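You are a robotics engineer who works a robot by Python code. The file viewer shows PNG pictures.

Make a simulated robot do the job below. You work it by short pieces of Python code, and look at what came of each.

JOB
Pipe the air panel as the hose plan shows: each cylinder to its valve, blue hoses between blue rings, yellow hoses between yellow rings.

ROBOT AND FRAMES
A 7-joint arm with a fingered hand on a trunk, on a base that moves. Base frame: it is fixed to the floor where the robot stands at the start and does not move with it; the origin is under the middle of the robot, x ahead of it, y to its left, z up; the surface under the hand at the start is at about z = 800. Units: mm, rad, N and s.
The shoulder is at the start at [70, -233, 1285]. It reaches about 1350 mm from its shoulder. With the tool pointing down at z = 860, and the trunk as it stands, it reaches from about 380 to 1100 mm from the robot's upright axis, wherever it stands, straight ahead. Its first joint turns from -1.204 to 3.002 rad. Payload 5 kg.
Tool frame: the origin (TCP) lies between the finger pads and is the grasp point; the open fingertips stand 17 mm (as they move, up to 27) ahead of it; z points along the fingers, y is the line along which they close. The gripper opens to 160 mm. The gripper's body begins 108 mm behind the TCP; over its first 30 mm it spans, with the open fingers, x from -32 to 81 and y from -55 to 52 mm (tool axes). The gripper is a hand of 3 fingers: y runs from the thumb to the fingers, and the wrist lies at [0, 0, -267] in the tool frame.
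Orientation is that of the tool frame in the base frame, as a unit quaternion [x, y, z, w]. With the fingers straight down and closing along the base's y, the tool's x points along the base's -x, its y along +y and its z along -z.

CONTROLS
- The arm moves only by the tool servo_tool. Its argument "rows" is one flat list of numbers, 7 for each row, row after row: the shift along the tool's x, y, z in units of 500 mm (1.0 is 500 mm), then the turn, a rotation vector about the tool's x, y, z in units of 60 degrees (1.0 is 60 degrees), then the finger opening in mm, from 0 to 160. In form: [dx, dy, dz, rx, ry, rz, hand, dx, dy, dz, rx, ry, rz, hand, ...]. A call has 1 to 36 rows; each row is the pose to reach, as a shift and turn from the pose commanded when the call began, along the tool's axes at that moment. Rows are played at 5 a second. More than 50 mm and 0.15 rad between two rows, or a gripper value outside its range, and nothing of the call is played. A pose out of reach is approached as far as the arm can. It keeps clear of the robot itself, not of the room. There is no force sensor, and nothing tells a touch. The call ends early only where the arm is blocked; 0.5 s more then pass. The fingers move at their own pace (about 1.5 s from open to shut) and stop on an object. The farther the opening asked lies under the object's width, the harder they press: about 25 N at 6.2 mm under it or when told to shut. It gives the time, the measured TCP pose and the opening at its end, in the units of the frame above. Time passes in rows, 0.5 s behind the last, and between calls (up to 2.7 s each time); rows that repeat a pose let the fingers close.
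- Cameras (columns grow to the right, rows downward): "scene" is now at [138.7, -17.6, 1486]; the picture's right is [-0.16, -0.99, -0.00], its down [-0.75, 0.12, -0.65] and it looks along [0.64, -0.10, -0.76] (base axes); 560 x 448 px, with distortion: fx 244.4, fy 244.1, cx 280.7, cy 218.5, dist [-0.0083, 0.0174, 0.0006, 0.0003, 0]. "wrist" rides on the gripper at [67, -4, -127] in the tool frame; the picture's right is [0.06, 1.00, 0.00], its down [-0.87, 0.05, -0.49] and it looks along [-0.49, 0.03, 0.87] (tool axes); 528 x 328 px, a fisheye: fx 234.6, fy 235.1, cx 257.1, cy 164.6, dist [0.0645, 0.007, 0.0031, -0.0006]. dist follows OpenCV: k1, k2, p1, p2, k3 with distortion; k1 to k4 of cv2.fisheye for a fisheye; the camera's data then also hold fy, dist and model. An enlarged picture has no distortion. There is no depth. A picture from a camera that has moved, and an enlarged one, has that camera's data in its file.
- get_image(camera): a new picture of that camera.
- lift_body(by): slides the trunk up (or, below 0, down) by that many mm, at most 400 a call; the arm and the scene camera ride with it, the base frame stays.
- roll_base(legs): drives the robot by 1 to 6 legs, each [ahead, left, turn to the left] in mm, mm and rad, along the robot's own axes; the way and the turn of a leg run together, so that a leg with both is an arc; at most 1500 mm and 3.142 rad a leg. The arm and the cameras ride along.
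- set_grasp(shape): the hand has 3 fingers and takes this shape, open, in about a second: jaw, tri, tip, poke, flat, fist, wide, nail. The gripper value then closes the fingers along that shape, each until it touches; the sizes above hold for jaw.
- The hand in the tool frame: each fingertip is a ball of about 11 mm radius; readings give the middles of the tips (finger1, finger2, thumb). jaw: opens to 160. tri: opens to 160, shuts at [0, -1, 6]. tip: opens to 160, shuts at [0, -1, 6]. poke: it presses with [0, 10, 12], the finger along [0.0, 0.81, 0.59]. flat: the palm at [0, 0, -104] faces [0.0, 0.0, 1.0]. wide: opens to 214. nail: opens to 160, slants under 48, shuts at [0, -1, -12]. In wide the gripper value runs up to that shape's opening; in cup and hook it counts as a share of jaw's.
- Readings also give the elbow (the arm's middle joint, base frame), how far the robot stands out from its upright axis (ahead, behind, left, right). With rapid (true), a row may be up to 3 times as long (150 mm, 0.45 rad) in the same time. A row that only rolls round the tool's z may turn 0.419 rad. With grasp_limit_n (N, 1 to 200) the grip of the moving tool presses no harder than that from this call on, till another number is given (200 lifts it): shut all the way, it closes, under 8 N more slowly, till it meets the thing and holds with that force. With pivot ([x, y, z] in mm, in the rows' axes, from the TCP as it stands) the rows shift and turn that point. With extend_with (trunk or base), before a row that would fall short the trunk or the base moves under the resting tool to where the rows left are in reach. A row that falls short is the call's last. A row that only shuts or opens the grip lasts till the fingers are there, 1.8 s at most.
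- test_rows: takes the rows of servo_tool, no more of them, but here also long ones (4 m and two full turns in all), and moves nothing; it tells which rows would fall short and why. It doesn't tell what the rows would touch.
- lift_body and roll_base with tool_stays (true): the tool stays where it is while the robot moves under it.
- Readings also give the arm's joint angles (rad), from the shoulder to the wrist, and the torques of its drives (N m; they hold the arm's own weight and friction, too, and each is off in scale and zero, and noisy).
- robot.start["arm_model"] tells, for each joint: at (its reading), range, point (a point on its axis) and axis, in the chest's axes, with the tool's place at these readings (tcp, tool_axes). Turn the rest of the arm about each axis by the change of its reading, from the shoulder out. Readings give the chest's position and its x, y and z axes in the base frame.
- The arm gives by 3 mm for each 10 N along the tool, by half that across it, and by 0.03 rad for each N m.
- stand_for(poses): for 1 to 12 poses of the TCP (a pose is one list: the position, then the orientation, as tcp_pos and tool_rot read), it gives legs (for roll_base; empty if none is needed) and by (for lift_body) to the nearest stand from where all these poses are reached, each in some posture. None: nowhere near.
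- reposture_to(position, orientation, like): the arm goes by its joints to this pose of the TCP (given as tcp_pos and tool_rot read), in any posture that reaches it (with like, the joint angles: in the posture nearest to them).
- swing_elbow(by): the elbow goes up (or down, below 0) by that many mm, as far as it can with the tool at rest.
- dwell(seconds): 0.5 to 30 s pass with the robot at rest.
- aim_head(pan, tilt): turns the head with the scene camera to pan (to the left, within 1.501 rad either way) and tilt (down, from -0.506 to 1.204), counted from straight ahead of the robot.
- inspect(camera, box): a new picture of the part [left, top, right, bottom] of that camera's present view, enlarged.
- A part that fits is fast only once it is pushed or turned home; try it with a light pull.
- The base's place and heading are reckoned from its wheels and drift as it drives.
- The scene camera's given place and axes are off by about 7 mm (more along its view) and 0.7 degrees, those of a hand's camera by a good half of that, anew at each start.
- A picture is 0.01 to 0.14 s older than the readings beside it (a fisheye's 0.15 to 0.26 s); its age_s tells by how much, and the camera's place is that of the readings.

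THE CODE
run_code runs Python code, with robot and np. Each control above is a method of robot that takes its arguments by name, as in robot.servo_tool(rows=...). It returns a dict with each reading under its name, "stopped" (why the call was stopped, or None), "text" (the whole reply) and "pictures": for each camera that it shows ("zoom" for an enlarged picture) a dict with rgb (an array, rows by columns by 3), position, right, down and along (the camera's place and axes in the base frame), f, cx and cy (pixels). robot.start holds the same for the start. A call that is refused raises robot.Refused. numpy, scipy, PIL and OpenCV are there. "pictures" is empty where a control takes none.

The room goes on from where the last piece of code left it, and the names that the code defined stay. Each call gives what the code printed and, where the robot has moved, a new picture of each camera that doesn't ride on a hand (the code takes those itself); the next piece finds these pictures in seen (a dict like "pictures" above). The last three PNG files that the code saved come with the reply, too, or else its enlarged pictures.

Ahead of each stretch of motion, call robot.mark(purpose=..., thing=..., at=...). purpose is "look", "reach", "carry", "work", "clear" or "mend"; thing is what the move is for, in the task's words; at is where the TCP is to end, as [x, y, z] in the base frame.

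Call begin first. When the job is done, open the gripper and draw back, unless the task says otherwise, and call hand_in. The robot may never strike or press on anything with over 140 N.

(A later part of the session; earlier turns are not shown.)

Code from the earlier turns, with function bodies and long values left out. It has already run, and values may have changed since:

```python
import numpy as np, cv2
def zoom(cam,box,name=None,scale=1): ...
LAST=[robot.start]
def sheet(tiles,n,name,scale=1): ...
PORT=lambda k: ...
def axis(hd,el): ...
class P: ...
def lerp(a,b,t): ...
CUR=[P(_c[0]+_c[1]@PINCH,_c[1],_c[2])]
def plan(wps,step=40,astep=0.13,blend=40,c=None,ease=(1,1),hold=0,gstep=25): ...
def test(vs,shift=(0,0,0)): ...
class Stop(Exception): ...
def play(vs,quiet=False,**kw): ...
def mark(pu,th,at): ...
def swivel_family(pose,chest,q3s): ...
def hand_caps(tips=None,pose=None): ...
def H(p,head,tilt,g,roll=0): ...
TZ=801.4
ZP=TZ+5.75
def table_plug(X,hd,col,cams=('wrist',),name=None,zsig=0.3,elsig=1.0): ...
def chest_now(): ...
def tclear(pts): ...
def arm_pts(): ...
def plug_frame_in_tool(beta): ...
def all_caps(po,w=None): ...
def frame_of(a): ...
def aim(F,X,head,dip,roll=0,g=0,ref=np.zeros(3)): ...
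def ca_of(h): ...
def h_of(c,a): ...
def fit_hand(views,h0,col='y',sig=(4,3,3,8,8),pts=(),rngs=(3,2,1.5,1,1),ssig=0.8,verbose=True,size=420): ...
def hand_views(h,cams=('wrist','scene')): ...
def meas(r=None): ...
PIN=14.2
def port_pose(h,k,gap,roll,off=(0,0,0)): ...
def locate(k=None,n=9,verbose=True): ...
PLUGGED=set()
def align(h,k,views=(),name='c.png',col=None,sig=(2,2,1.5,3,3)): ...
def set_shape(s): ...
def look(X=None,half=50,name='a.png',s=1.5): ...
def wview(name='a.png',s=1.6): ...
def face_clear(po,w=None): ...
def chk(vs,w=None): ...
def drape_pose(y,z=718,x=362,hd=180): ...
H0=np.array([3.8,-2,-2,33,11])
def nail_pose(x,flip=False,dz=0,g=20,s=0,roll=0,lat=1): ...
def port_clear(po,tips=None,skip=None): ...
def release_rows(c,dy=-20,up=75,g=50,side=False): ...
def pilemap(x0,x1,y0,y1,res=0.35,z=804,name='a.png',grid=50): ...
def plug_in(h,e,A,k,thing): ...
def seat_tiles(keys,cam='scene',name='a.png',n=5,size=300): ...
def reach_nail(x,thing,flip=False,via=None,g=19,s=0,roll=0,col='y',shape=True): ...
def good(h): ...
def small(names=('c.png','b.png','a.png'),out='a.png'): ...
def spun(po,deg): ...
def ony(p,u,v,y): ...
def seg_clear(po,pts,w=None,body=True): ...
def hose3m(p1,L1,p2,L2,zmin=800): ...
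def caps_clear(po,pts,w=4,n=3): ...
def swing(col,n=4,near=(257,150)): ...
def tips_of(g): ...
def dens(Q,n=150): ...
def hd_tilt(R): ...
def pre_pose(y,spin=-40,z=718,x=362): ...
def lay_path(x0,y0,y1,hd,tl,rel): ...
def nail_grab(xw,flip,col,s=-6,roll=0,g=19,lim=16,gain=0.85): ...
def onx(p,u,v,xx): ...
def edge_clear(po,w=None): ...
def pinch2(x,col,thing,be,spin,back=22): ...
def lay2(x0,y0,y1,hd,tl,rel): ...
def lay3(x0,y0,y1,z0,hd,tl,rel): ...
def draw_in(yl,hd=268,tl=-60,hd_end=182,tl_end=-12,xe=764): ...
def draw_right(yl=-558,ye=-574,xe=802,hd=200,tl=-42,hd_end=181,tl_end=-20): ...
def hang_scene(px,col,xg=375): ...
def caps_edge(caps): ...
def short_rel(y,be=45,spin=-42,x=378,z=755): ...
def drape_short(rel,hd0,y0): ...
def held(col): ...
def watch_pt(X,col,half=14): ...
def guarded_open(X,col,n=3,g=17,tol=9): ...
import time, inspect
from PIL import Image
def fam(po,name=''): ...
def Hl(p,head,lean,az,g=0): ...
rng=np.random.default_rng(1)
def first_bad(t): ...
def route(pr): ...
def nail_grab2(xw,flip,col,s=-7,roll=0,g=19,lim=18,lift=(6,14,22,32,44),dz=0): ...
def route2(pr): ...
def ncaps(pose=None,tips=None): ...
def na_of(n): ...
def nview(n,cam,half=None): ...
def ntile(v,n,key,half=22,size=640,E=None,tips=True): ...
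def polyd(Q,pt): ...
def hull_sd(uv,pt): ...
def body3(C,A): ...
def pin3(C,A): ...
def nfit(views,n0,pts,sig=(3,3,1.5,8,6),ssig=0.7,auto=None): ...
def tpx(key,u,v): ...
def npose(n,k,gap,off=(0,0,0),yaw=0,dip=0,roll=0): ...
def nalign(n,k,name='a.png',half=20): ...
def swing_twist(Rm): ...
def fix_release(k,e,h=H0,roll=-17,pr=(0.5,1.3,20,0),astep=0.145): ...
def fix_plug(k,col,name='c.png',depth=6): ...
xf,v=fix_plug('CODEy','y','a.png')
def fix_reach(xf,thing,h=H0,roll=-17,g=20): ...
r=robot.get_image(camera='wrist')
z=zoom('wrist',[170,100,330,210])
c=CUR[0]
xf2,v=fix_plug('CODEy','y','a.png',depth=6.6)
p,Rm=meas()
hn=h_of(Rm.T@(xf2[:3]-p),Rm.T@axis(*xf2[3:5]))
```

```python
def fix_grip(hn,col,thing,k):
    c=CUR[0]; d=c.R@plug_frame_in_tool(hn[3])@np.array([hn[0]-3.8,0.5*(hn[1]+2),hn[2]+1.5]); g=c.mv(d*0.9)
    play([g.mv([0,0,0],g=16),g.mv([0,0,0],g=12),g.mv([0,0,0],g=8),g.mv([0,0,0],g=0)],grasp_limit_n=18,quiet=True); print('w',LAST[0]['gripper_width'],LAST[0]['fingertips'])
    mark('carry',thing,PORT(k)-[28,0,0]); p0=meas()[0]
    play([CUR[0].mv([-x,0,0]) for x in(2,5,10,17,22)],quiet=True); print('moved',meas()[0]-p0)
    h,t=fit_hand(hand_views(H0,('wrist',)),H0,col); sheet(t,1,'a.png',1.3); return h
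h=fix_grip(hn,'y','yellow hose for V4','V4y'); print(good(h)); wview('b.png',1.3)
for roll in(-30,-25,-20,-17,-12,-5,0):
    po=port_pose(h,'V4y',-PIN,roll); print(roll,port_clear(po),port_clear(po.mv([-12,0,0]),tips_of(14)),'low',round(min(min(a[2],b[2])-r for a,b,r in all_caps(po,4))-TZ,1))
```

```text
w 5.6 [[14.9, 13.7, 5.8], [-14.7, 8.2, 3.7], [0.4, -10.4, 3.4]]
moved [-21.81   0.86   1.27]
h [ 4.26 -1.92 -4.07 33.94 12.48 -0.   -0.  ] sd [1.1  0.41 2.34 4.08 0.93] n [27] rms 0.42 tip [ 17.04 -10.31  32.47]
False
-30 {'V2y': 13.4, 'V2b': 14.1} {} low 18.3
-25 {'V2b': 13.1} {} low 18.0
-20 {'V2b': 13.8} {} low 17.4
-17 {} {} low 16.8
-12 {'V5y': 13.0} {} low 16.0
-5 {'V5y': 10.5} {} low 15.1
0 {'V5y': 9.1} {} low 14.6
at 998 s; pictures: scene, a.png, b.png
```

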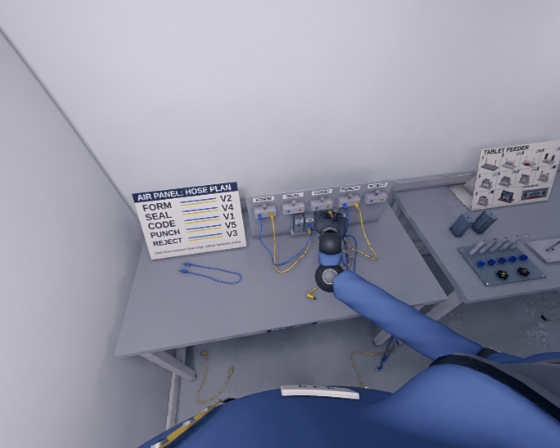

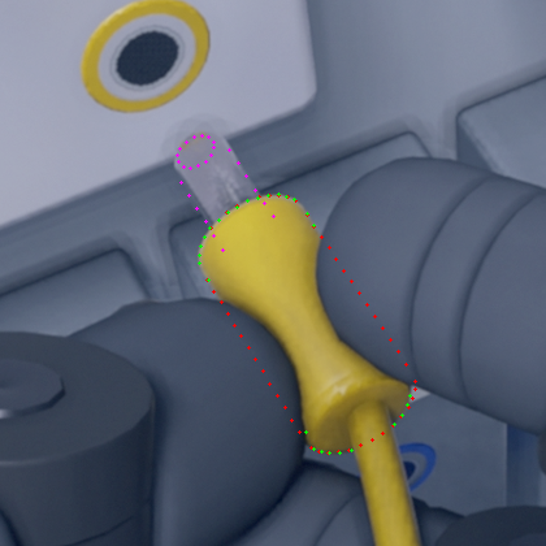

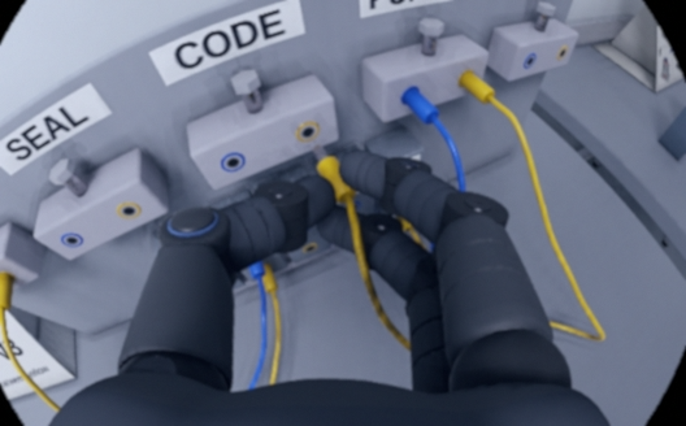

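```python
h0=np.array([3.85,-1.8,-1.9,33.5,12])
h,t=fit_hand(hand_views(h0,('wrist',)),h0,'y',sig=(2,2,0.7,2,3))
def to_valve(h,k,thing,roll=-17,mid=((-62,42,85),(-48,28,28)),gap=10):
    W=[port_pose(h,k,-m[0],roll,(0,m[1],m[2])) for m in mid]+[port_pose(h,k,24,roll,(0,2,3)),port_pose(h,k,gap,roll)]
    vs=plan(W,step=28,blend=22,hold=2); end=vs[-1]
    print('after:',test(vs+[end.mv([32,0,0])]+release_rows(end.mv([25,0,0])))[:200]); print([port_clear(v) for v in vs if port_clear(v)])
    if not chk(vs,5): raise Stop()
    mark('carry',thing,end); play(vs); print('wrist clearance %.0f'%tclear(arm_pts()))
    return align(h,k,name='a.png',sig=(2,2,0.7,2,3))
h,e,A=to_valve(h,'V4y','yellow hose for V4'); wview('b.png',1.5)
```

```text
h [ 3.32 -2.34 -2.57 32.54 13.36 -0.01 -0.  ] sd [0.63 0.28 0.95 1.7  0.95] n [27] rms 0.66 tip [ 17.11 -10.31  31.11]
after: every row is in reach
[]
n 11 face 24 edge 13 wrist 88 q [ 0.09  0.56 -0.78  1.73  0.9  -0.79  2.23] every row is in reach
t 1000.5 n 11 pinch [ 757.45 -339.88  847.7 ] err [-1.89 -1.75  1.48] [-0.04 -0.26 -0.02] w 1.4 q [ 0.06  0.55 -0.75  1.75  0.91 -0.77  2.2 ] elb [ 128. -504. 1047.] 
wrist clearance 87
h [ 3.45 -2.39 -2.87 31.75 13.96 -0.   -0.  ] sd [0.49 0.24 0.68 1.45 0.9 ] n [27] rms 0.63 tip [ 16.5  -10.21  31.5 ]
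rings ['V4y', 'V4b', 'V3y', 'V3b', 'V1y', 'V1b'] hand shift [ 2.   0.1 -1.6] turn [ 0.04 -0.01 -0.02] rms 0.47
tip - hole [-9.83 -1.76 -0.68] axis [ 1.    0.01 -0.01]
at 1001 s; pictures: scene, a.png, b.png
```

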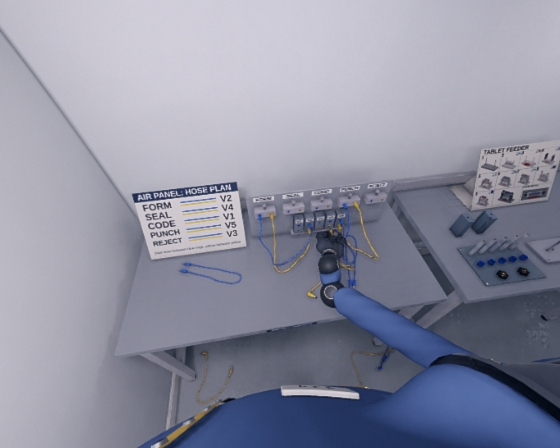

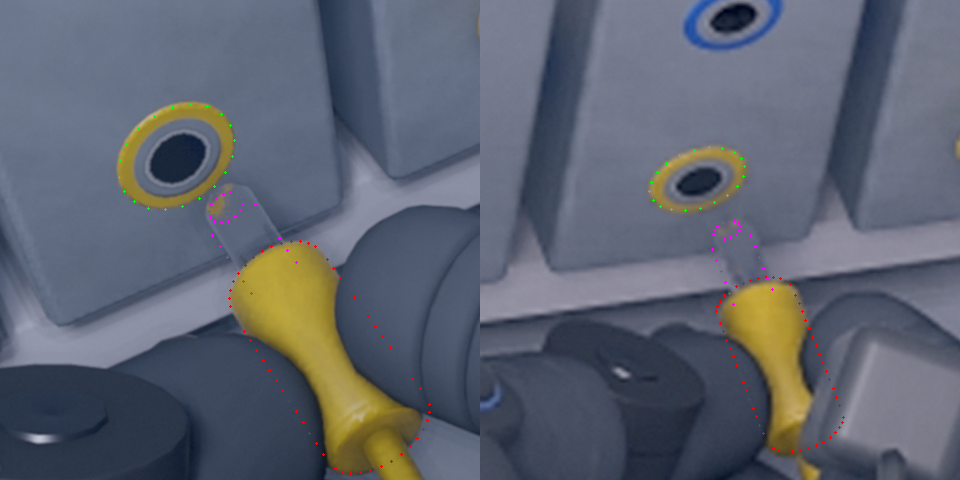

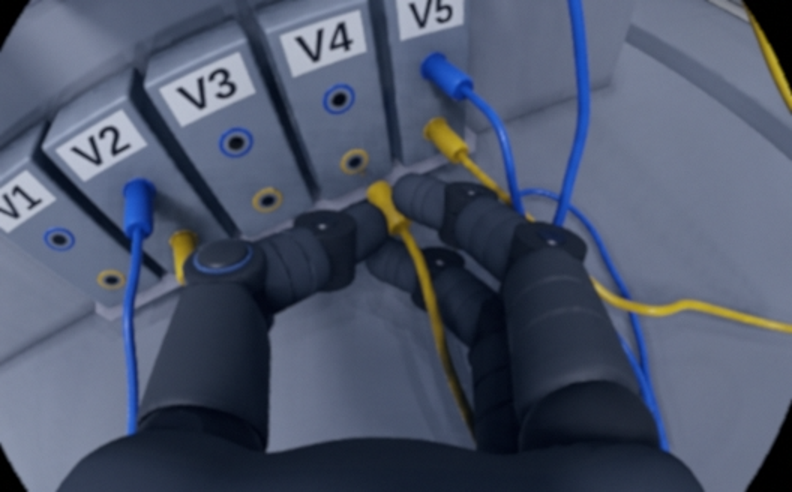

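```python
h,e,ok=plug_in(h,e,A,'V4y','yellow hose for V4'); print(ok); small()
```

```text
h [ 3.7  -2.3  -3.34 33.   13.93 -0.   -0.  ] sd [0.68 0.29 1.16 2.12 0.88] n [27] rms 0.60 tip [ 16.73 -10.43  31.69]
rings ['V4y', 'V3y', 'V4b', 'V3b', 'V1y', 'V1b'] hand shift [-0.28 -1.57 -0.86] turn [0.01 0.03 0.03] rms 0.44
tip - hole [-3.   -0.33  0.75] axis [1.   0.01 0.01]
entered: moved [ 6.84 -0.01 -0.47] of 8.5
h [ 3.25 -2.44 -3.75 33.8  14.29 -0.   -0.  ] sd [0.62 0.27 1.11 2.06 0.77] n [24] rms 0.69 tip [ 16.5  -10.32  31.32]
rings ['V3y', 'V4b', 'V3b', 'V1y', 'V1b'] hand shift [ 1.04 -1.01 -1.17] turn [ 0.02 -0.05  0.03] rms 0.43
tip - hole [ 4.75  0.36 -0.01] axis [1.   0.02 0.02]
pushed: moved [11.78  0.08  2.46] lag 5.0 w 2.0
True
at 1006 s; pictures: scene, a.png
```

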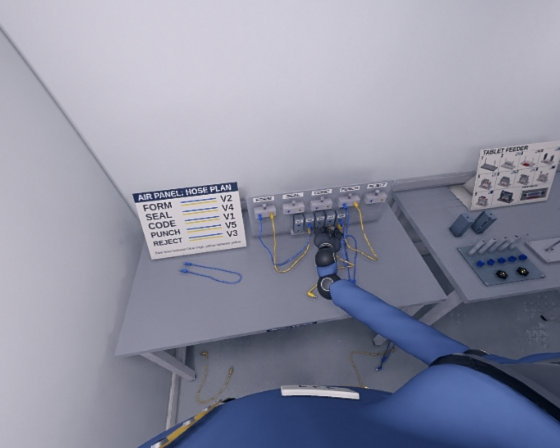

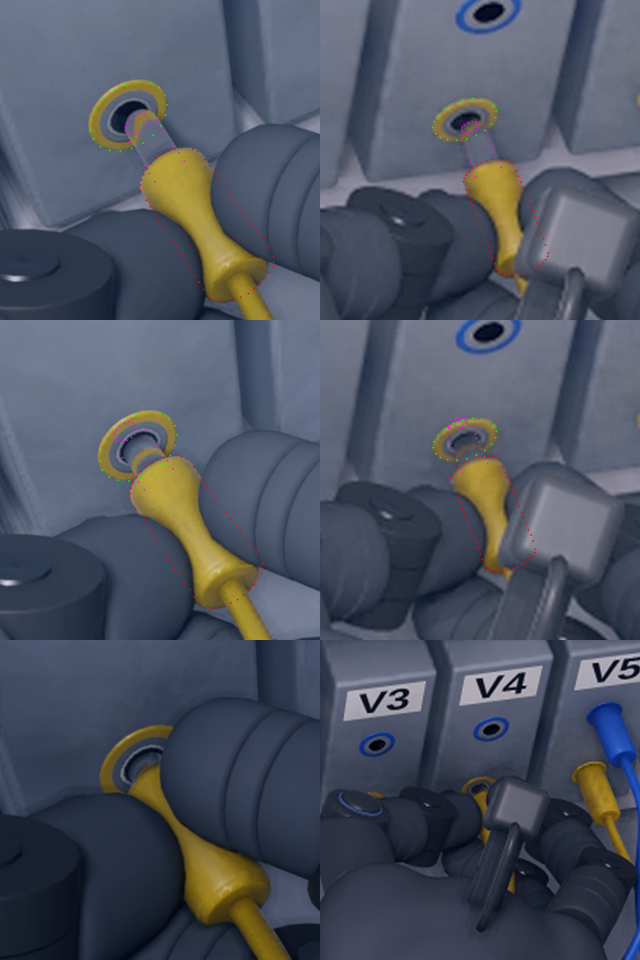

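```python
print(LAST[0]['fingertips'],LAST[0]['gripper_width'],meas()[0]-CUR[0].p)
xf2,v=fix_plug('V4y','y','a.png',depth=10); p,Rm=meas(); hn=h_of(Rm.T@(xf2[:3]-p),Rm.T@axis(*xf2[3:5])); print('h now',hn)
z=zoom('wrist',[215,95,305,185]); Image.fromarray((255*(z['rgb']/255.)**0.6).astype(np.uint8)).resize((800,800*z['rgb'].shape[0]//z['rgb'].shape[1]),Image.BICUBIC).save('b.png')
for a,b,r_ in hand_caps()[::5]: print(a-PORT('V4y'),r_)
```

```text
[[14.7, 12.3, 5.5], [-15.3, 4.6, 3.0], [0.4, -8.3, 2.7]] 2.0 [-7.57 -0.81  4.43]
rings ['V4b', 'V3b', 'V1y', 'V1b'] hand shift [ 0.22  0.73 -1.41] turn [-0.06  0.02  0.12] rms 0.42
depth, heading, elevation, shift [10.07 -1.08  3.46 -0.01 -2.1   0.1 ] n 14 rms 2.53
h now [-1.89 -6.19 -7.08 35.42 11.65]
[-16.81  -8.81  10.  ] 10.8
[-25.38   9.23 -13.8 ] 10.8
[-14.39  15.08   2.26] 11.6
at 1006 s; pictures: a.png, b.png
```

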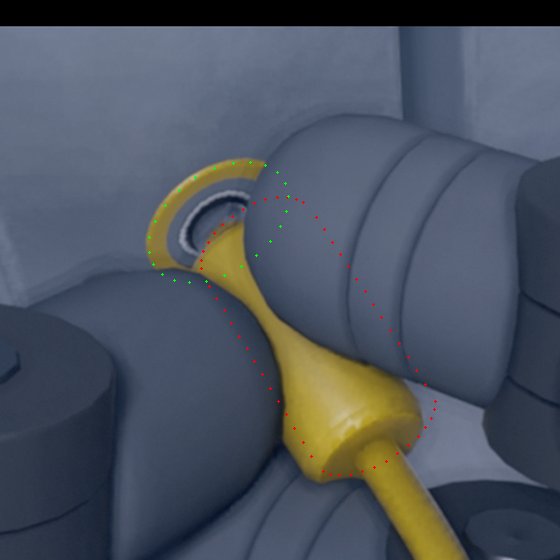

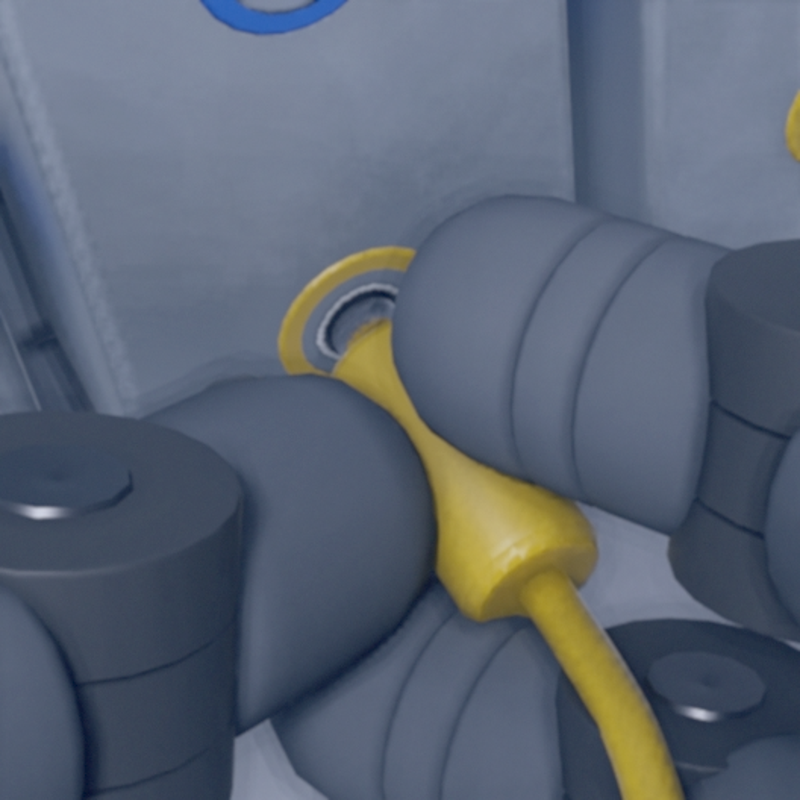

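```python
mark('mend','yellow hose for V4',CUR[0].mv([-2,0,0]))
c=CUR[0].mv([-7.5,-0.5,3.0])
play([lerp(CUR[0],c,0.6),c,c.mv([-1,0,0],g=14)],grasp_limit_n=18,quiet=True)
play([c.mv([-4,-0.5,-3],g=14),c.mv([-7,-1.5,-6],g=14),c.mv([-7,-1.5,-6],g=14)],quiet=True); print(LAST[0]['fingertips'],meas()[0]-CUR[0].p)
xf2,v=fix_plug('V4y','y','a.png',depth=9); p,Rm=meas(); hn=h_of(Rm.T@(xf2[:3]-p),Rm.T@axis(*xf2[3:5])); print('h now',hn)
for a,b,r_ in hand_caps()[::5]: print(a-PORT('V4y'),r_)
```

```text
[[14.5, 16.6, 7.1], [-15.2, 18.2, 7.1], [0.1, -21.9, 6.0]] [-2.13 -1.1   2.03]
rings ['V4b', 'V3b', 'V1y', 'V1b'] hand shift [-0.03 -1.09 -0.08] turn [-0.03 -0.    0.02] rms 0.32
depth, heading, elevation, shift [ 8.65  0.63 -3.07 -0.   -0.11  0.04] n 49 rms 0.38
h now [ 5.28 -0.85  0.37 29.36 14.77]
[-26.45 -15.31   2.93] 10.8
[-37.22  -6.37 -23.31] 10.8
[-14.68  23.7   -2.56] 11.6
at 1009 s; pictures: scene, a.png
```

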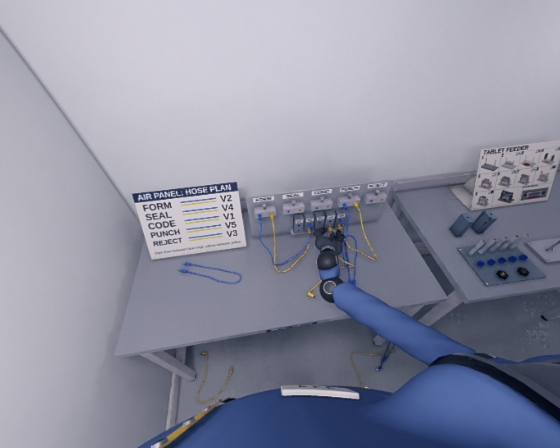

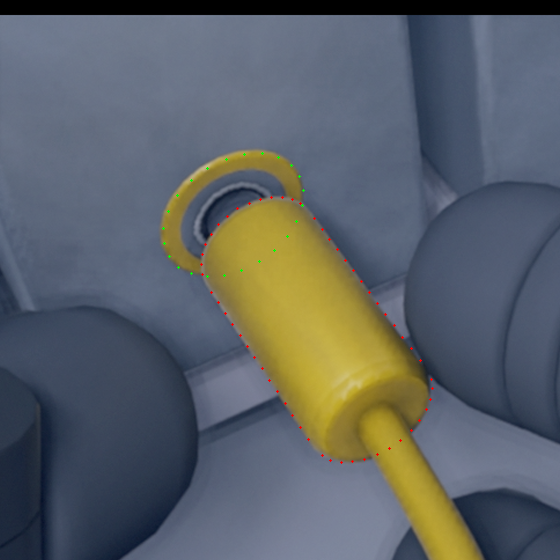

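```python
g=CUR[0].mv([1.0,0.3,0])
play([g.mv([0,0,0],g=12),g.mv([0,0,0],g=8),g.mv([0,0,0],g=0)],grasp_limit_n=40,quiet=True); print('w',LAST[0]['gripper_width'],LAST[0]['fingertips'],meas()[0]-CUR[0].p)
xf2,v=fix_plug('V4y','y','a.png',depth=9); p,Rm=meas(); hn=h_of(Rm.T@(xf2[:3]-p),Rm.T@axis(*xf2[3:5])); print('h now',hn)
T_=[a-PORT('V4y') for a,b,r_ in hand_caps()[::5]]; print(T_,'mid',(T_[0]+T_[2])/2)
```

```text
w 3.5 [[15.5, 15.3, 7.5], [-14.9, 7.1, 5.8], [0.4, -16.0, 4.9]] [-0.05 -2.28  1.59]
rings ['V4b', 'V3b', 'V1y', 'V1b'] hand shift [ 0.21 -0.18 -1.13] turn [-0.04  0.01  0.01] rms 0.33
depth, heading, elevation, shift [ 8.51 -2.57 -3.17  0.    0.2   0.03] n 50 rms 0.60
h now [ 1.63 -0.89  2.05 28.46 11.75]
[array([-22.12, -15.54,   3.41]), array([-30.09,   2.78, -20.99]), array([-15.09,  17.93,  -3.27])] mid [-18.6    1.19   0.07]
at 1010 s; pictures: scene, a.png
```

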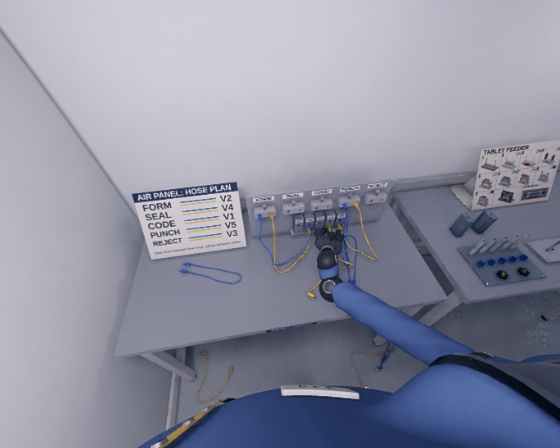

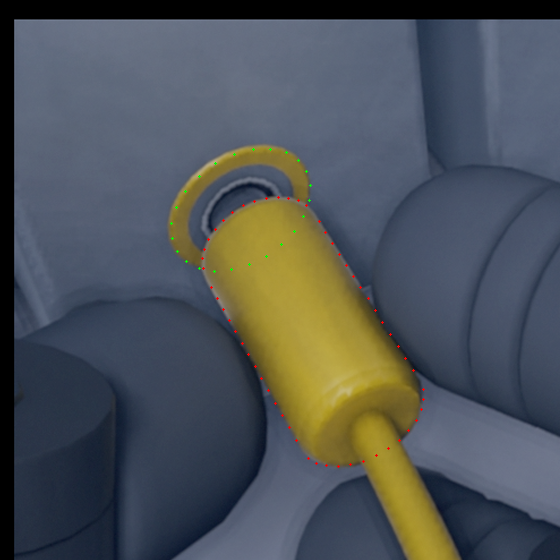

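```python
c=CUR[0]; g=c.mv([-2.6,0.5,0.6])
play([c.mv([0,0,0],g=11),g.mv([0,0,0],g=11),g.mv([0,0,0],g=11),g.mv([0,0,0],g=8),g.mv([0,0,0],g=0),g.mv([0,0,0],g=0)],grasp_limit_n=40,quiet=True); print('w',LAST[0]['gripper_width'],LAST[0]['fingertips'],meas()[0]-CUR[0].p)
xf2,v=fix_plug('V4y','y','a.png',depth=8.5); p,Rm=meas(); hn=h_of(Rm.T@(xf2[:3]-p),Rm.T@axis(*xf2[3:5])); print('h now',hn)
pt,Rt,_=locate('V4y',verbose=False); T_=[a-PORT('V4y') for a,b,r_ in hand_caps(pose=(pt,Rt))[::5]]; print(T_,'mid',(T_[0]+T_[2])/2)
```

```text
w 4.5 [[14.7, 15.0, 7.0], [-14.9, 2.8, 2.4], [0.3, -10.1, 3.4]] [ 0.83 -1.5   1.97]
rings ['V3y', 'V4b', 'V3b', 'V1y', 'V1b'] hand shift [ 0.   -0.55 -1.69] turn [ 0.02  0.   -0.01] rms 0.35
depth, heading, elevation, shift [ 8.64 -1.55 -3.62 -0.   -0.08 -0.02] n 33 rms 1.19
h now [ 3.98 -1.71  1.44 28.27 12.84]
[array([-24.38, -14.09,   2.3 ]), array([-32.63,   8.41, -19.41]), array([-20.76,  14.06,  -4.38])] mid [-22.57  -0.01  -1.04]
at 1013 s; pictures: scene, a.png
```

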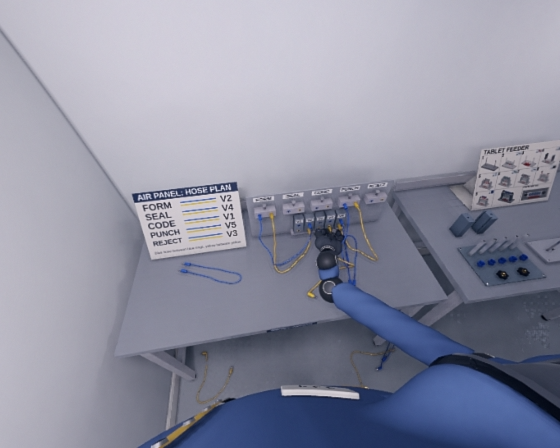

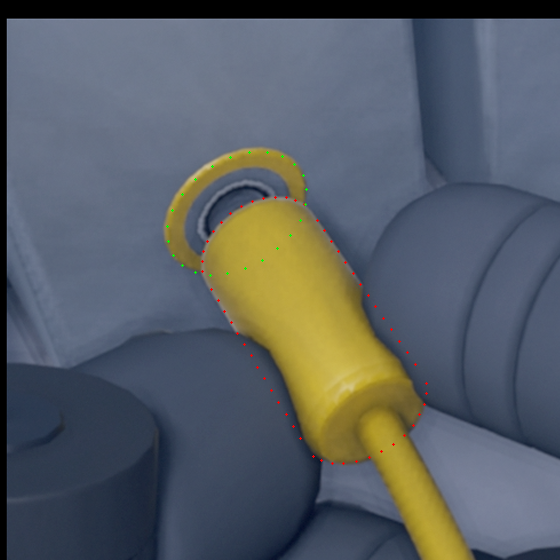

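```python
mark('work','yellow hose for V4',CUR[0].mv([6,0,-1]))
c=CUR[0].mv([0,-0.3,-1.5]); p0=meas()[0]
play([c.mv([x,0,0]) for x in(0,2,5,8,11,13.5,13.5)],grasp_limit_n=60,quiet=True); print('moved',meas()[0]-p0,'w',LAST[0]['gripper_width'],LAST[0]['fingertips'])
xf2,v=fix_plug('V4y','y','a.png',depth=13); p,Rm=meas(); hn=h_of(Rm.T@(xf2[:3]-p),Rm.T@axis(*xf2[3:5])); print('h now',hn)
pt,Rt,_=locate('V4y',verbose=False); T_=[a-PORT('V4y') for a,b,r_ in hand_caps(pose=(pt,Rt))[::5]]; print(T_,'mid',(T_[0]+T_[2])/2)
```

```text
moved [ 7.53  0.8  -2.47] w 4.5 [[15.3, 15.6, 6.8], [-14.6, 1.9, 2.1], [-0.3, -7.2, 1.3]]
rings ['V3y', 'V4b', 'V3b', 'V1y', 'V1b'] hand shift [-1.93 -0.99 -0.55] turn [ 0.02 -0.01  0.04] rms 0.49
depth, heading, elevation, shift [10.5   0.93 -1.66 -0.02 -0.26 -0.01] n 30 rms 0.65
h now [ 0.69 -3.95  1.49 31.11 14.84]
[array([-19.06, -14.41,   1.49]), array([-26.79,   9.55, -20.19]), array([-18.4,  12.8,  -5.8])] mid [-18.73  -0.81  -2.16]
at 1014 s; pictures: scene, a.png
```

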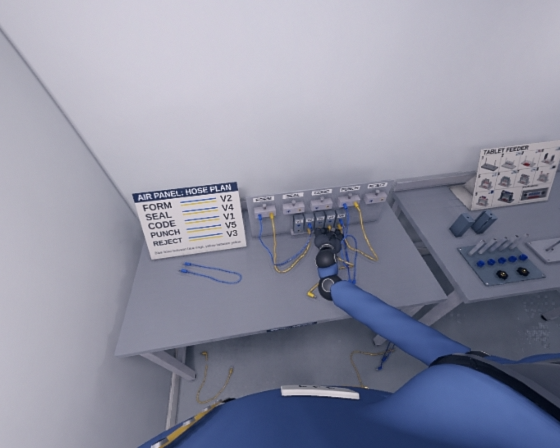

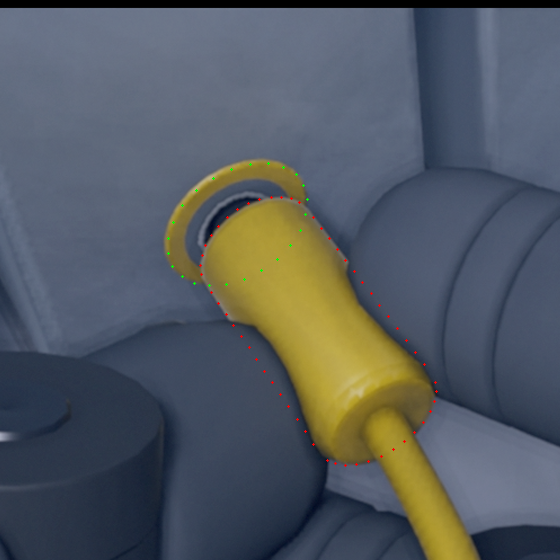

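```python
def depth_now(k,col,d0,name='a.png'):
    xf2,v=fix_plug(k,col,name,depth=d0); pt,Rt,_=locate(k,verbose=False); T_=[a-PORT(k) for a,b,r_ in hand_caps(pose=(pt,Rt))[::5]]
    print('tips',T_,'mid',(T_[0]+T_[2])/2,'lag',CUR[0].p-pt); return v[0]
d=depth_now('V4y','y',11)
if d<13:
    c=CUR[0]; play([c.mv([x,0,0.3*x]) for x in(2,4,4)],quiet=True); print(LAST[0]['gripper_width'],LAST[0]['fingertips']); d=depth_now('V4y','y',13)
```

```text
rings ['V3y', 'V4b', 'V3b', 'V1y', 'V1b'] hand shift [-1.93 -0.99 -0.55] turn [ 0.02 -0.01  0.04] rms 0.49
depth, heading, elevation, shift [10.75  1.32 -0.58  0.   -0.27 -0.12] n 33 rms 1.03
tips [array([-19.06, -14.41,   1.49]), array([-26.79,   9.55, -20.19]), array([-18.41,  12.8 ,  -5.8 ])] mid [-18.73  -0.81  -2.15] lag [ 7.07  1.39 -0.45]
4.5 [[15.4, 16.2, 6.7], [-14.6, 1.9, 2.1], [-0.3, -7.2, 1.3]]
rings ['V4b', 'V3b', 'V1y', 'V1b'] hand shift [-0.23 -0.21 -1.63] turn [-0.    0.03 -0.  ] rms 0.39
depth, heading, elevation, shift [15.96  4.81 10.31 -0.07  0.25  1.06] n 29 rms 1.43
tips [array([-15.53, -14.46,   1.81]), array([-22.87,  10.04, -19.9 ]), array([-14.49,  13.26,  -5.5 ])] mid [-15.01  -0.6   -1.84] lag [7.16 0.92 0.45]
at 1015 s; pictures: scene, a.png
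```

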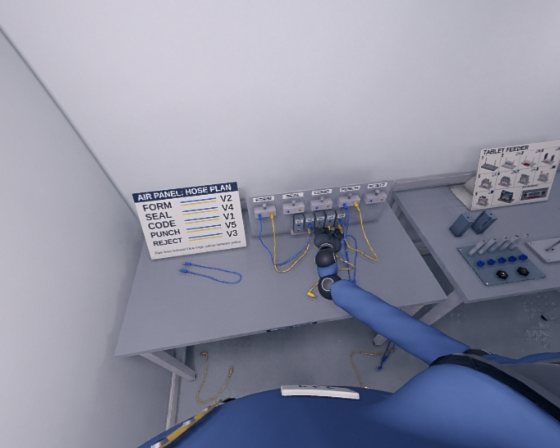

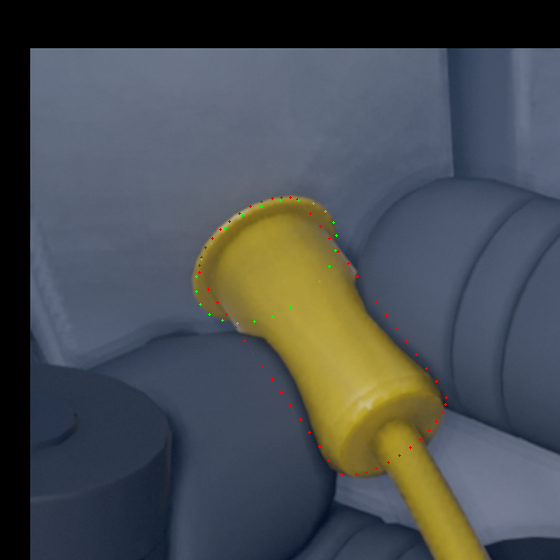

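```python
c=CUR[0]; play([c.mv([1.5,0,0]),c.mv([1.5,0,0]),c.mv([-5,0,0]),c.mv([-10,0,0]),c.mv([-10.5,0,0])],quiet=True); d=depth_now('V4y','y',14)
wview('b.png',1.5); look(np.array([680,-350,850]),50,'c.png',1.5)
```

```text
rings ['V4b', 'V3b', 'V1y', 'V1b'] hand shift [ 1.68 -1.54 -0.4 ] turn [ 0.12 -0.06 -0.19] rms 0.56
depth, heading, elevation, shift [16.15  4.35 10.13 -0.06  0.04  0.88] n 26 rms 1.34
tips [array([-16.3 , -13.62,   1.85]), array([-24.11,   9.86, -19.53]), array([-14.85,  13.86,  -4.94])] mid [-15.58   0.12  -1.55] lag [-2.1   1.09  0.09]
at 1016 s; pictures: scene, a.png, b.png, c.png
```

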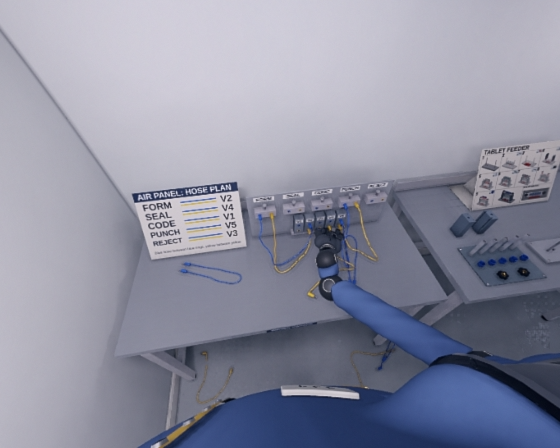

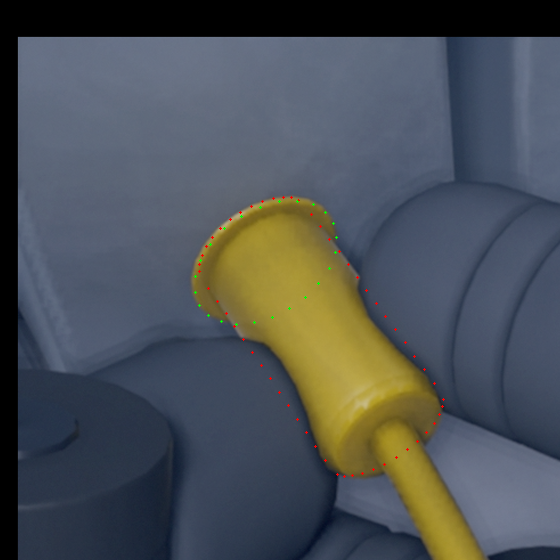

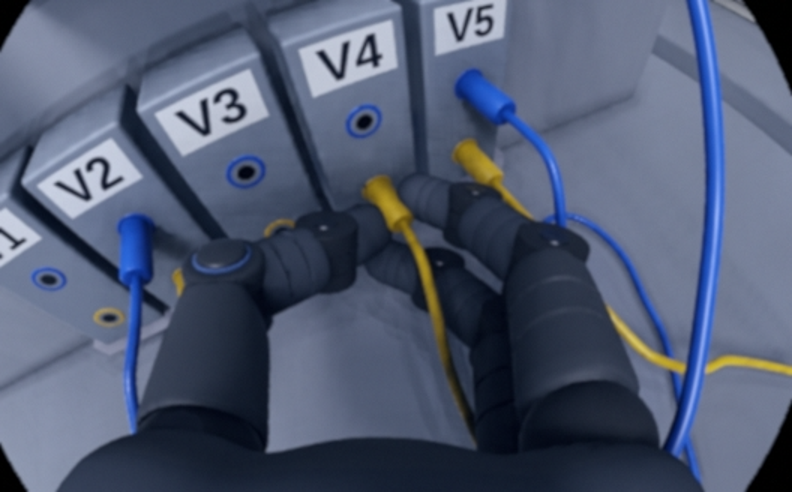

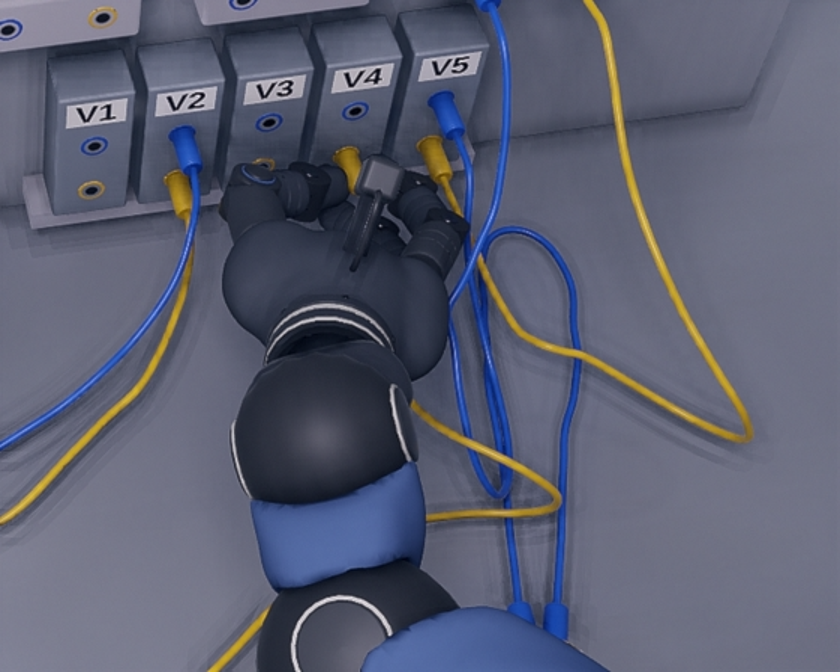

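```python
c=CUR[0].mv([2,0,0]); rel=release_rows(c,dy=4,g=38)
print([port_clear(v,tips_of(v.g),skip='V4y') for v in rel])
end=Hl([640,-250,1010],-10,35,0,19)
vs=rel[:-1]+plan([rel[-1].mv([-8,5,10]),end],c=rel[-2],ease=(0,1),astep=0.14)
t=test(vs); print(t); assert t.startswith('every')
mark('clear','yellow hose for V4',end); play(vs,grasp_limit_n=18); PLUGGED.add('V4y')
seat_tiles(['V4y','V5y','V5b'],'scene','b.png'); wview('c.png',1.5)
pilemap(420,830,-520,-120,res=0.45,name='a.png');
```

```text
[{'V2b': 10.2, 'V5y': 12.2}, {'V2b': 12.2, 'V5y': 14.3}, {'V2b': 14.7, 'V5y': 15.0}, {}, {}, {}, {}]
every row is in reach
t 1020.4 n 13 pinch [ 640.33 -252.44 1009.79] err [ 0.33 -2.44 -0.21] [-0.25 -0.28 -0.16] w 18.2 q [-0.12 -0.13  0.16  2.29 -0.27 -1.54  1.81] elb [  40. -169.  980.]
at 1020 s; pictures: scene, b.png, c.png, a.png
```

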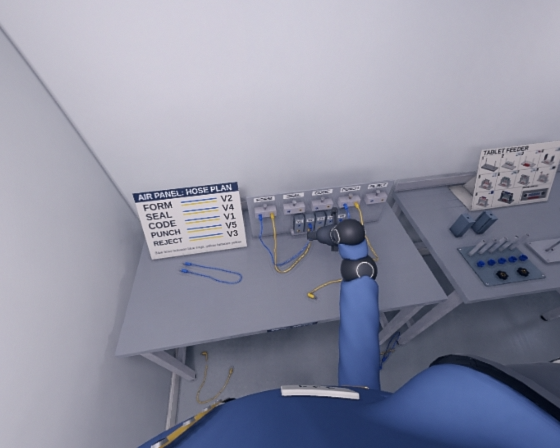

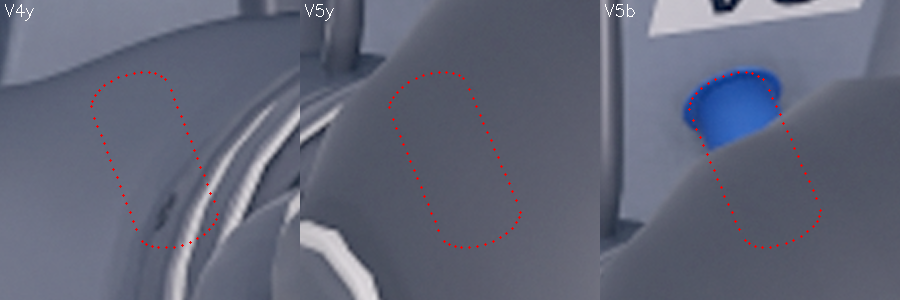

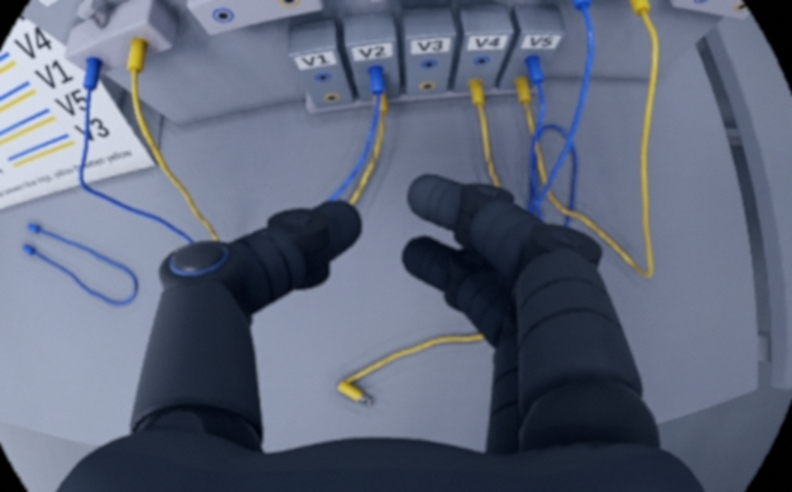

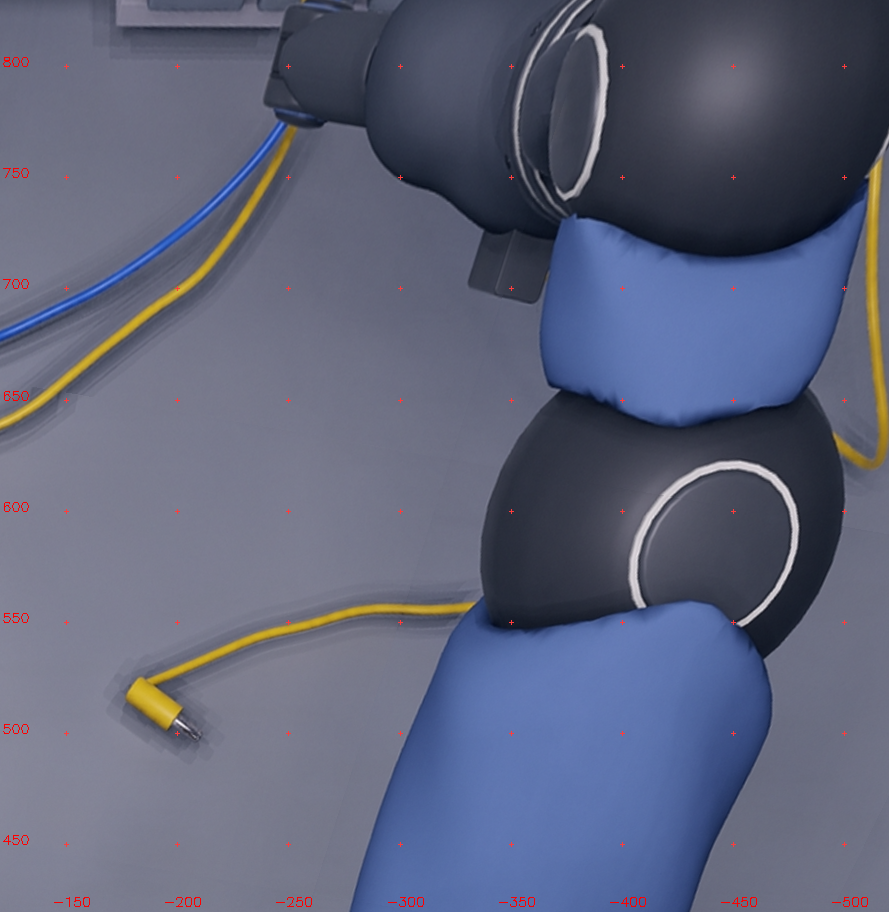

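```python
x=table_plug([512,-188,ZP],228,'y',cams=('scene',),name='b.png')
hov=nail_pose(x,False,dz=45,g=19,s=-2)
def twist_to(target,via_p=None,n=4,lean_mid=None,az_mid=None,hd_end=None,g=19,ex=1.0):
    """waypoints from the present pose to a target, turning the heading through the given end value"""
    c=CUR[0]; h0,l0,a0=swing_twist(c.R); h1,l1,a1=swing_twist(target.R)
    if l1<3: a1=a0
    if l0<3: a0=a1
    h0=HD[0]+wrapd(h0-HD[0]); h1=hd_end+wrapd(h1-hd_end); W=[]
    for s in np.arange(1,n)/n:
        p=c.p+(target.p-c.p)*s
        if via_p is not None: p=(1-s)**2*c.p+2*s*(1-s)*np.array(via_p,float)+s*s*target.p
        W.append(Hl(p,h0+(h1-h0)*s,l0+(l1-l0)*s**ex+(lean_mid or 0)*np.sin(np.pi*s),a0+wrapd(a1-a0)*s+(az_mid or 0)*np.sin(np.pi*s),g))
    return W
wrapd=lambda d:(d+180)%360-180
HD=[-10]
for ex,lm,am in((1,0,0),(2,0,0),(2,10,0),(2,10,-30),(2,10,30),(0.6,0,0),(1,10,-40)):
    via=twist_to(hov.mv([0,0,22]),via_p=[560,-210,980],hd_end=228,ex=ex,lean_mid=lm,az_mid=am)
    vs=plan(via+[hov.mv([0,0,22]),hov],astep=0.14); print(ex,lm,am,len(vs),test(vs)[:170])
```

```text
plug [ 512.44 -188.31  807.48  233.33   -0.56] [53] 0.72
Traceback (most recent call last):
  File "code344", line 18, in <module>
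    via=twist_to(hov.mv([0,0,22]),via_p=[560,-210,980],hd_end=228,ex=ex,lean_mid=lm,az_mid=am)
  File "code344", line 13, in twist_to
    W.append(Hl(p,h0+(h1-h0)*s,l0+(l1-l0)*s**ex+(lean_mid or 0)*np.sin(np.pi*s),a0+wrapd(a1-a0)*s+(az_mid or 0)*np.sin(np.pi*s),g))
             ~~^^^^^^^^^^^^^^^^^^^^^^^^^^^^^^^^^^^^^^^^^^^^^^^^^^^^^^^^^^^^^^^^^^^^^^^^^^^^^^^^^^^^^^^^^^^^^^^^^^^^^^^^^^^^^^^^^^^
  File "code309", line 5, in Hl
    return P(np.array(p,float),Rot.from_rotvec(ax*np.radians(lean)).as_matrix()@hR(head,0),g)
                                                                                ~~^^^^^^^^
  File "code33", line 5, in hR
    return (Rot.from_euler('z',head,degrees=True)*Rot.from_euler('x',roll,degrees=True)).as_matrix()@np.c_[x,np.cross(z,x),z]
            ~~~~~~~~~~~~~~~~~~~~~~~~~~~~~~~~~~~~~^~~~~~~~~~~~~~~~~~~~~~~~~~~~~~~~~~~~~~
ValueError: Found zero norm quaternions in `quat`.
at 1020 s; pictures: b.png
```

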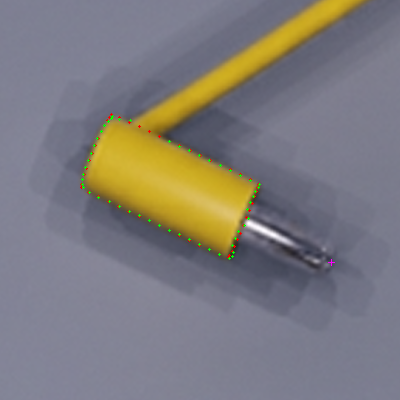

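```python
def swing_twist(Rm):
    z=Rm[:,2]; lean=np.degrees(np.arccos(np.clip(-z[2],-1,1))); az=np.degrees(np.arctan2(z[1],z[0])) if lean>0.01 else 0.
    R0=Hl([0,0,0],0,lean,az).R; M=R0.T@Rm; return -np.degrees(np.arctan2(M[1,0],M[0,0])),lean,az
hov=nail_pose(x,False,dz=45,g=16,s=9)
for ex,lm,am in((1,0,0),(2,0,0),(2,10,0),(2,10,-30),(2,10,30),(0.6,0,0),(1,10,-40),(2,20,-20),(3,15,10)):
    via=twist_to(hov.mv([0,0,22]),via_p=[560,-210,980],hd_end=233,ex=ex,lean_mid=lm,az_mid=am)
    vs=plan(via+[hov.mv([0,0,22]),hov],astep=0.14); print(ex,lm,am,len(vs),test(vs)[:170])
Image.fromarray(robot.get_image(camera='wrist')['pictures']['wrist']['rgb'][::4,::4]).save('s.png')
```

```text
1 0 0 33 every row is in reach
2 0 0 33 every row is in reach
2 10 0 34 every row is in reach
2 10 -30 35 every row is in reach
2 10 30 33 would fall short: row 6, 7, 8, 9, 10, 11, 12, 13, 14, 15, 16, 17, 18, 19, 20, 21, 22, 23, 24, 25, 26, 27, 28, 29, 30, 31, 32, 33 (row 6: the arm would meet the robot's bo
0.6 0 0 33 every row is in reach
1 10 -40 34 every row is in reach
2 20 -20 35 every row is in reach
3 15 10 34 would fall short: row 4, 5, 6, 7, 8, 9, 10, 11, 12, 13, 14, 15, 16, 17, 18, 19, 20, 21, 22, 23, 24, 25, 26, 27, 28, 29, 30, 31, 32, 33, 34 (row 4: the arm would meet the
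at 1020 s; pictures: scene, s.png
```

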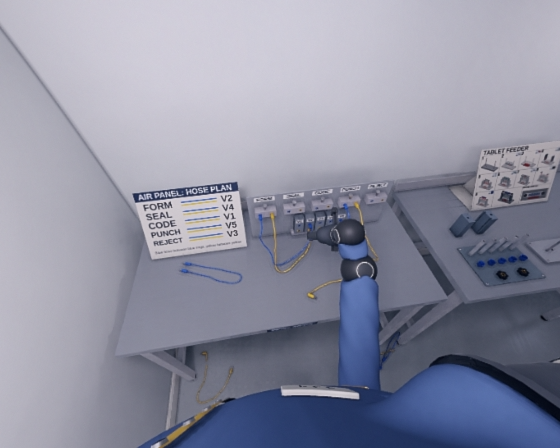

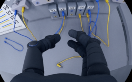

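```python
def drape_way(p0,y,hd=178,zup=900):
    return [H([(p0[0]+385)/2,(p0[1]+y)/2,zup],(hd+HD[0])/2,0,0),H([385,y,860],hd,-8,0),H([368,y,790],hd,-20,0),drape_pose(y,hd=hd)]
HD=[233]; dw=drape_way(x,-250); HD=[-10]; best=None
for ex,lm,am in((1,0,0),(2,0,0),(2,10,-30),(1,10,-40),(2,20,-20),(0.6,0,0)):
    via=twist_to(hov.mv([0,0,22]),via_p=[560,-210,980],hd_end=233,ex=ex,lean_mid=lm,az_mid=am,g=16)
    vs=plan(via+[hov.mv([0,0,22]),hov],astep=0.14)+plan([hov.mv([0,0,-45]),hov]+dw,c=hov); t=test(vs); print(ex,lm,am,len(vs),t[:170])
    if t.startswith('every') and best is None: best=via
if best is not None:
    xw=reach_nail(x,'yellow hose for SEAL',False,via=best,g=16,s=9,col='y'); HD=[233]; print(xw)
```

```text
1 0 0 48 would fall short: row 28, 29, 30, 31, 32, 33, 34, 35, 36 (row 28: the arm would meet the robot's body; short by 21.0 mm and 0.122 rad; another posture of the arm reaches 
2 0 0 48 would fall short: row 8, 9, 10, 11, 12, 13, 14, 15, 16, 17, 18, 19, 20, 21, 22, 23, 24, 25, 26, 27, 28, 29, 30, 31, 32, 33, 34, 35, 36 (row 8: the arm would meet the robo
2 10 -30 50 would fall short: row 34, 35, 36 (row 34: the arm would meet the robot's body; short by 39.0 mm and 0.175 rad; another posture of the arm reaches the last pose; with exte
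1 10 -40 49 would fall short: row 28, 29, 30, 31, 32, 33, 34, 35, 36 (row 28: the arm would meet the robot's body; short by 22.0 mm and 0.122 rad; another posture of the arm reaches 
2 20 -20 50 would fall short: row 34, 35, 36 (row 34: the arm would meet the robot's body; short by 38.0 mm and 0.157 rad; another posture of the arm reaches the last pose; with exte
0.6 0 0 48 would fall short: row 28, 29, 30, 31, 32, 33, 34, 35, 36 (row 28: the arm would meet the robot's body; short by 21.0 mm and 0.122 rad; another posture of the arm reaches
at 1020 s; pictures: scene
```

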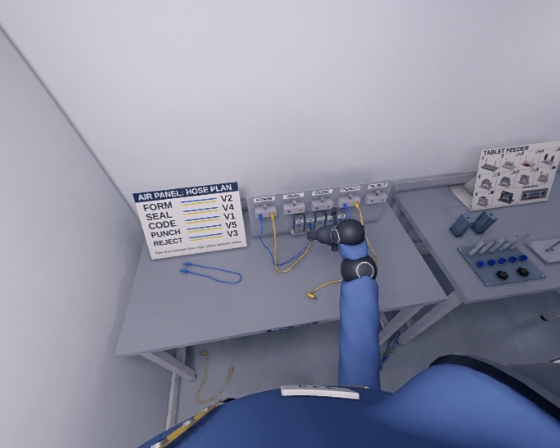

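```python
def search(make,sample,T=45,show=8,want=6):
    out=[]; t0=time.time()
    while time.time()-t0<T and sum(o[0]==99 for o in out)<want:
        pr=sample(); parts=make(pr); fb=(99,'')
        for j,vs in enumerate(parts):
            fb=first_bad(test(vs))
            if fb[0]!=99: break
        out.append((fb[0] if fb[0]==99 else j*40+fb[0],fb,[len(v) for v in parts],np.round(pr,2)))
    out.sort(key=lambda o:(-(o[0]==99),-o[0] if o[0]!=99 else o[2][0]))
    for o in out[:show]: print(o)
    print(len(out),'tried'); return [o[3] for o in out if o[0]==99]
def mk(pr):
    via=twist_to(hov.mv([0,0,22]),via_p=[pr[3],pr[4],pr[5]],hd_end=233,ex=pr[0],lean_mid=pr[1],az_mid=pr[2],g=16)
    v1=plan(via+[hov.mv([0,0,22]),hov],astep=0.14); return [v1,v1+plan([hov.mv([0,0,-45]),hov]+dw,c=hov)]
ok=search(mk,lambda:np.array([rng.uniform(1,3),rng.uniform(0,30),rng.uniform(-90,-20),rng.uniform(540,660),rng.uniform(-330,-180),rng.uniform(950,1080)]))
for q,o,e in swivel_family(drape_pose(-250),chest_now(),np.arange(-2.5,0.1,0.25)): print('  ',q,o,np.round(e))
Image.fromarray(robot.get_image(camera='wrist')['pictures']['wrist']['rgb'][::4,::4]).save('s.png')
```

```text
(74, (34, 'the arm would meet the'), [35, 50], array([   1.64,   16.83,  -21.89,  620.51, -272.14, 1047.9 ]))
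(74, (34, 'the arm would meet the'), [35, 50], array([   2.69,   10.16,  -33.98,  563.65, -183.76,  996.3 ]))
(74, (34, 'the arm would meet the'), [35, 50], array([   2.1 ,    7.67,  -41.68,  555.1 , -253.22, 1050.3 ]))
(74, (34, 'the arm would meet the'), [35, 50], array([   1.32,   24.92,  -23.91,  568.17, -238.38,  999.06]))
(74, (34, 'the arm would meet the'), [34, 49], array([   2.4 ,    1.64,  -25.64,  642.55, -309.19, 1033.34]))
(74, (34, 'the arm would meet the'), [34, 49], array([   1.66,    6.3 ,  -30.68,  630.36, -243.42, 1030.66]))
(74, (34, 'the arm would meet the'), [36, 51], array([   2.74,   10.24,  -55.49,  567.53, -262.03,  972.22]))
(74, (34, 'the arm would meet the'), [35, 50], array([   2.39,   18.08,  -33.11,  621.96, -300.59,  967.54]))
28 tried
   [ 0.96  0.76 -2.5   2.07  0.9  -1.16 -0.19] True [ 395. -603. 1269.]
   [ 0.78  0.89 -2.25  2.07  0.84 -1.08 -0.34] True [ 316. -649. 1252.]
   [ 0.58  0.96 -2.    2.07  0.78 -1.03 -0.44] True [ 247. -673. 1236.]
   [ 0.38  0.99 -1.75  2.07  0.73 -0.98 -0.53] True [ 186. -684. 1222.]
   [ 0.17  1.   -1.5   2.07  0.67 -0.94 -0.61] True [ 127. -686. 1208.]
   [-0.03  0.98 -1.25  2.07  0.62 -0.9  -0.7 ] True [  68. -679. 1194.]
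   [-0.23  0.92 -1.    2.07  0.55 -0.86 -0.79] True [   3. -662. 1178.]
   [-0.42  0.82 -0.75  2.07  0.47 -0.82 -0.91] True [ -71. -627. 1159.]
   [-0.58  0.65 -0.5   2.07  0.35 -0.78 -1.05] True [-156. -561. 1137.]
   [-0.7   0.39 -0.25  2.07  0.19 -0.73 -1.26] True [-241. -441. 1114.]
   [-0.75  0.05  0.    2.07 -0.01 -0.72 -1.51] True [-285. -260. 1098.]
at 1020 s; pictures: scene, s.png
```

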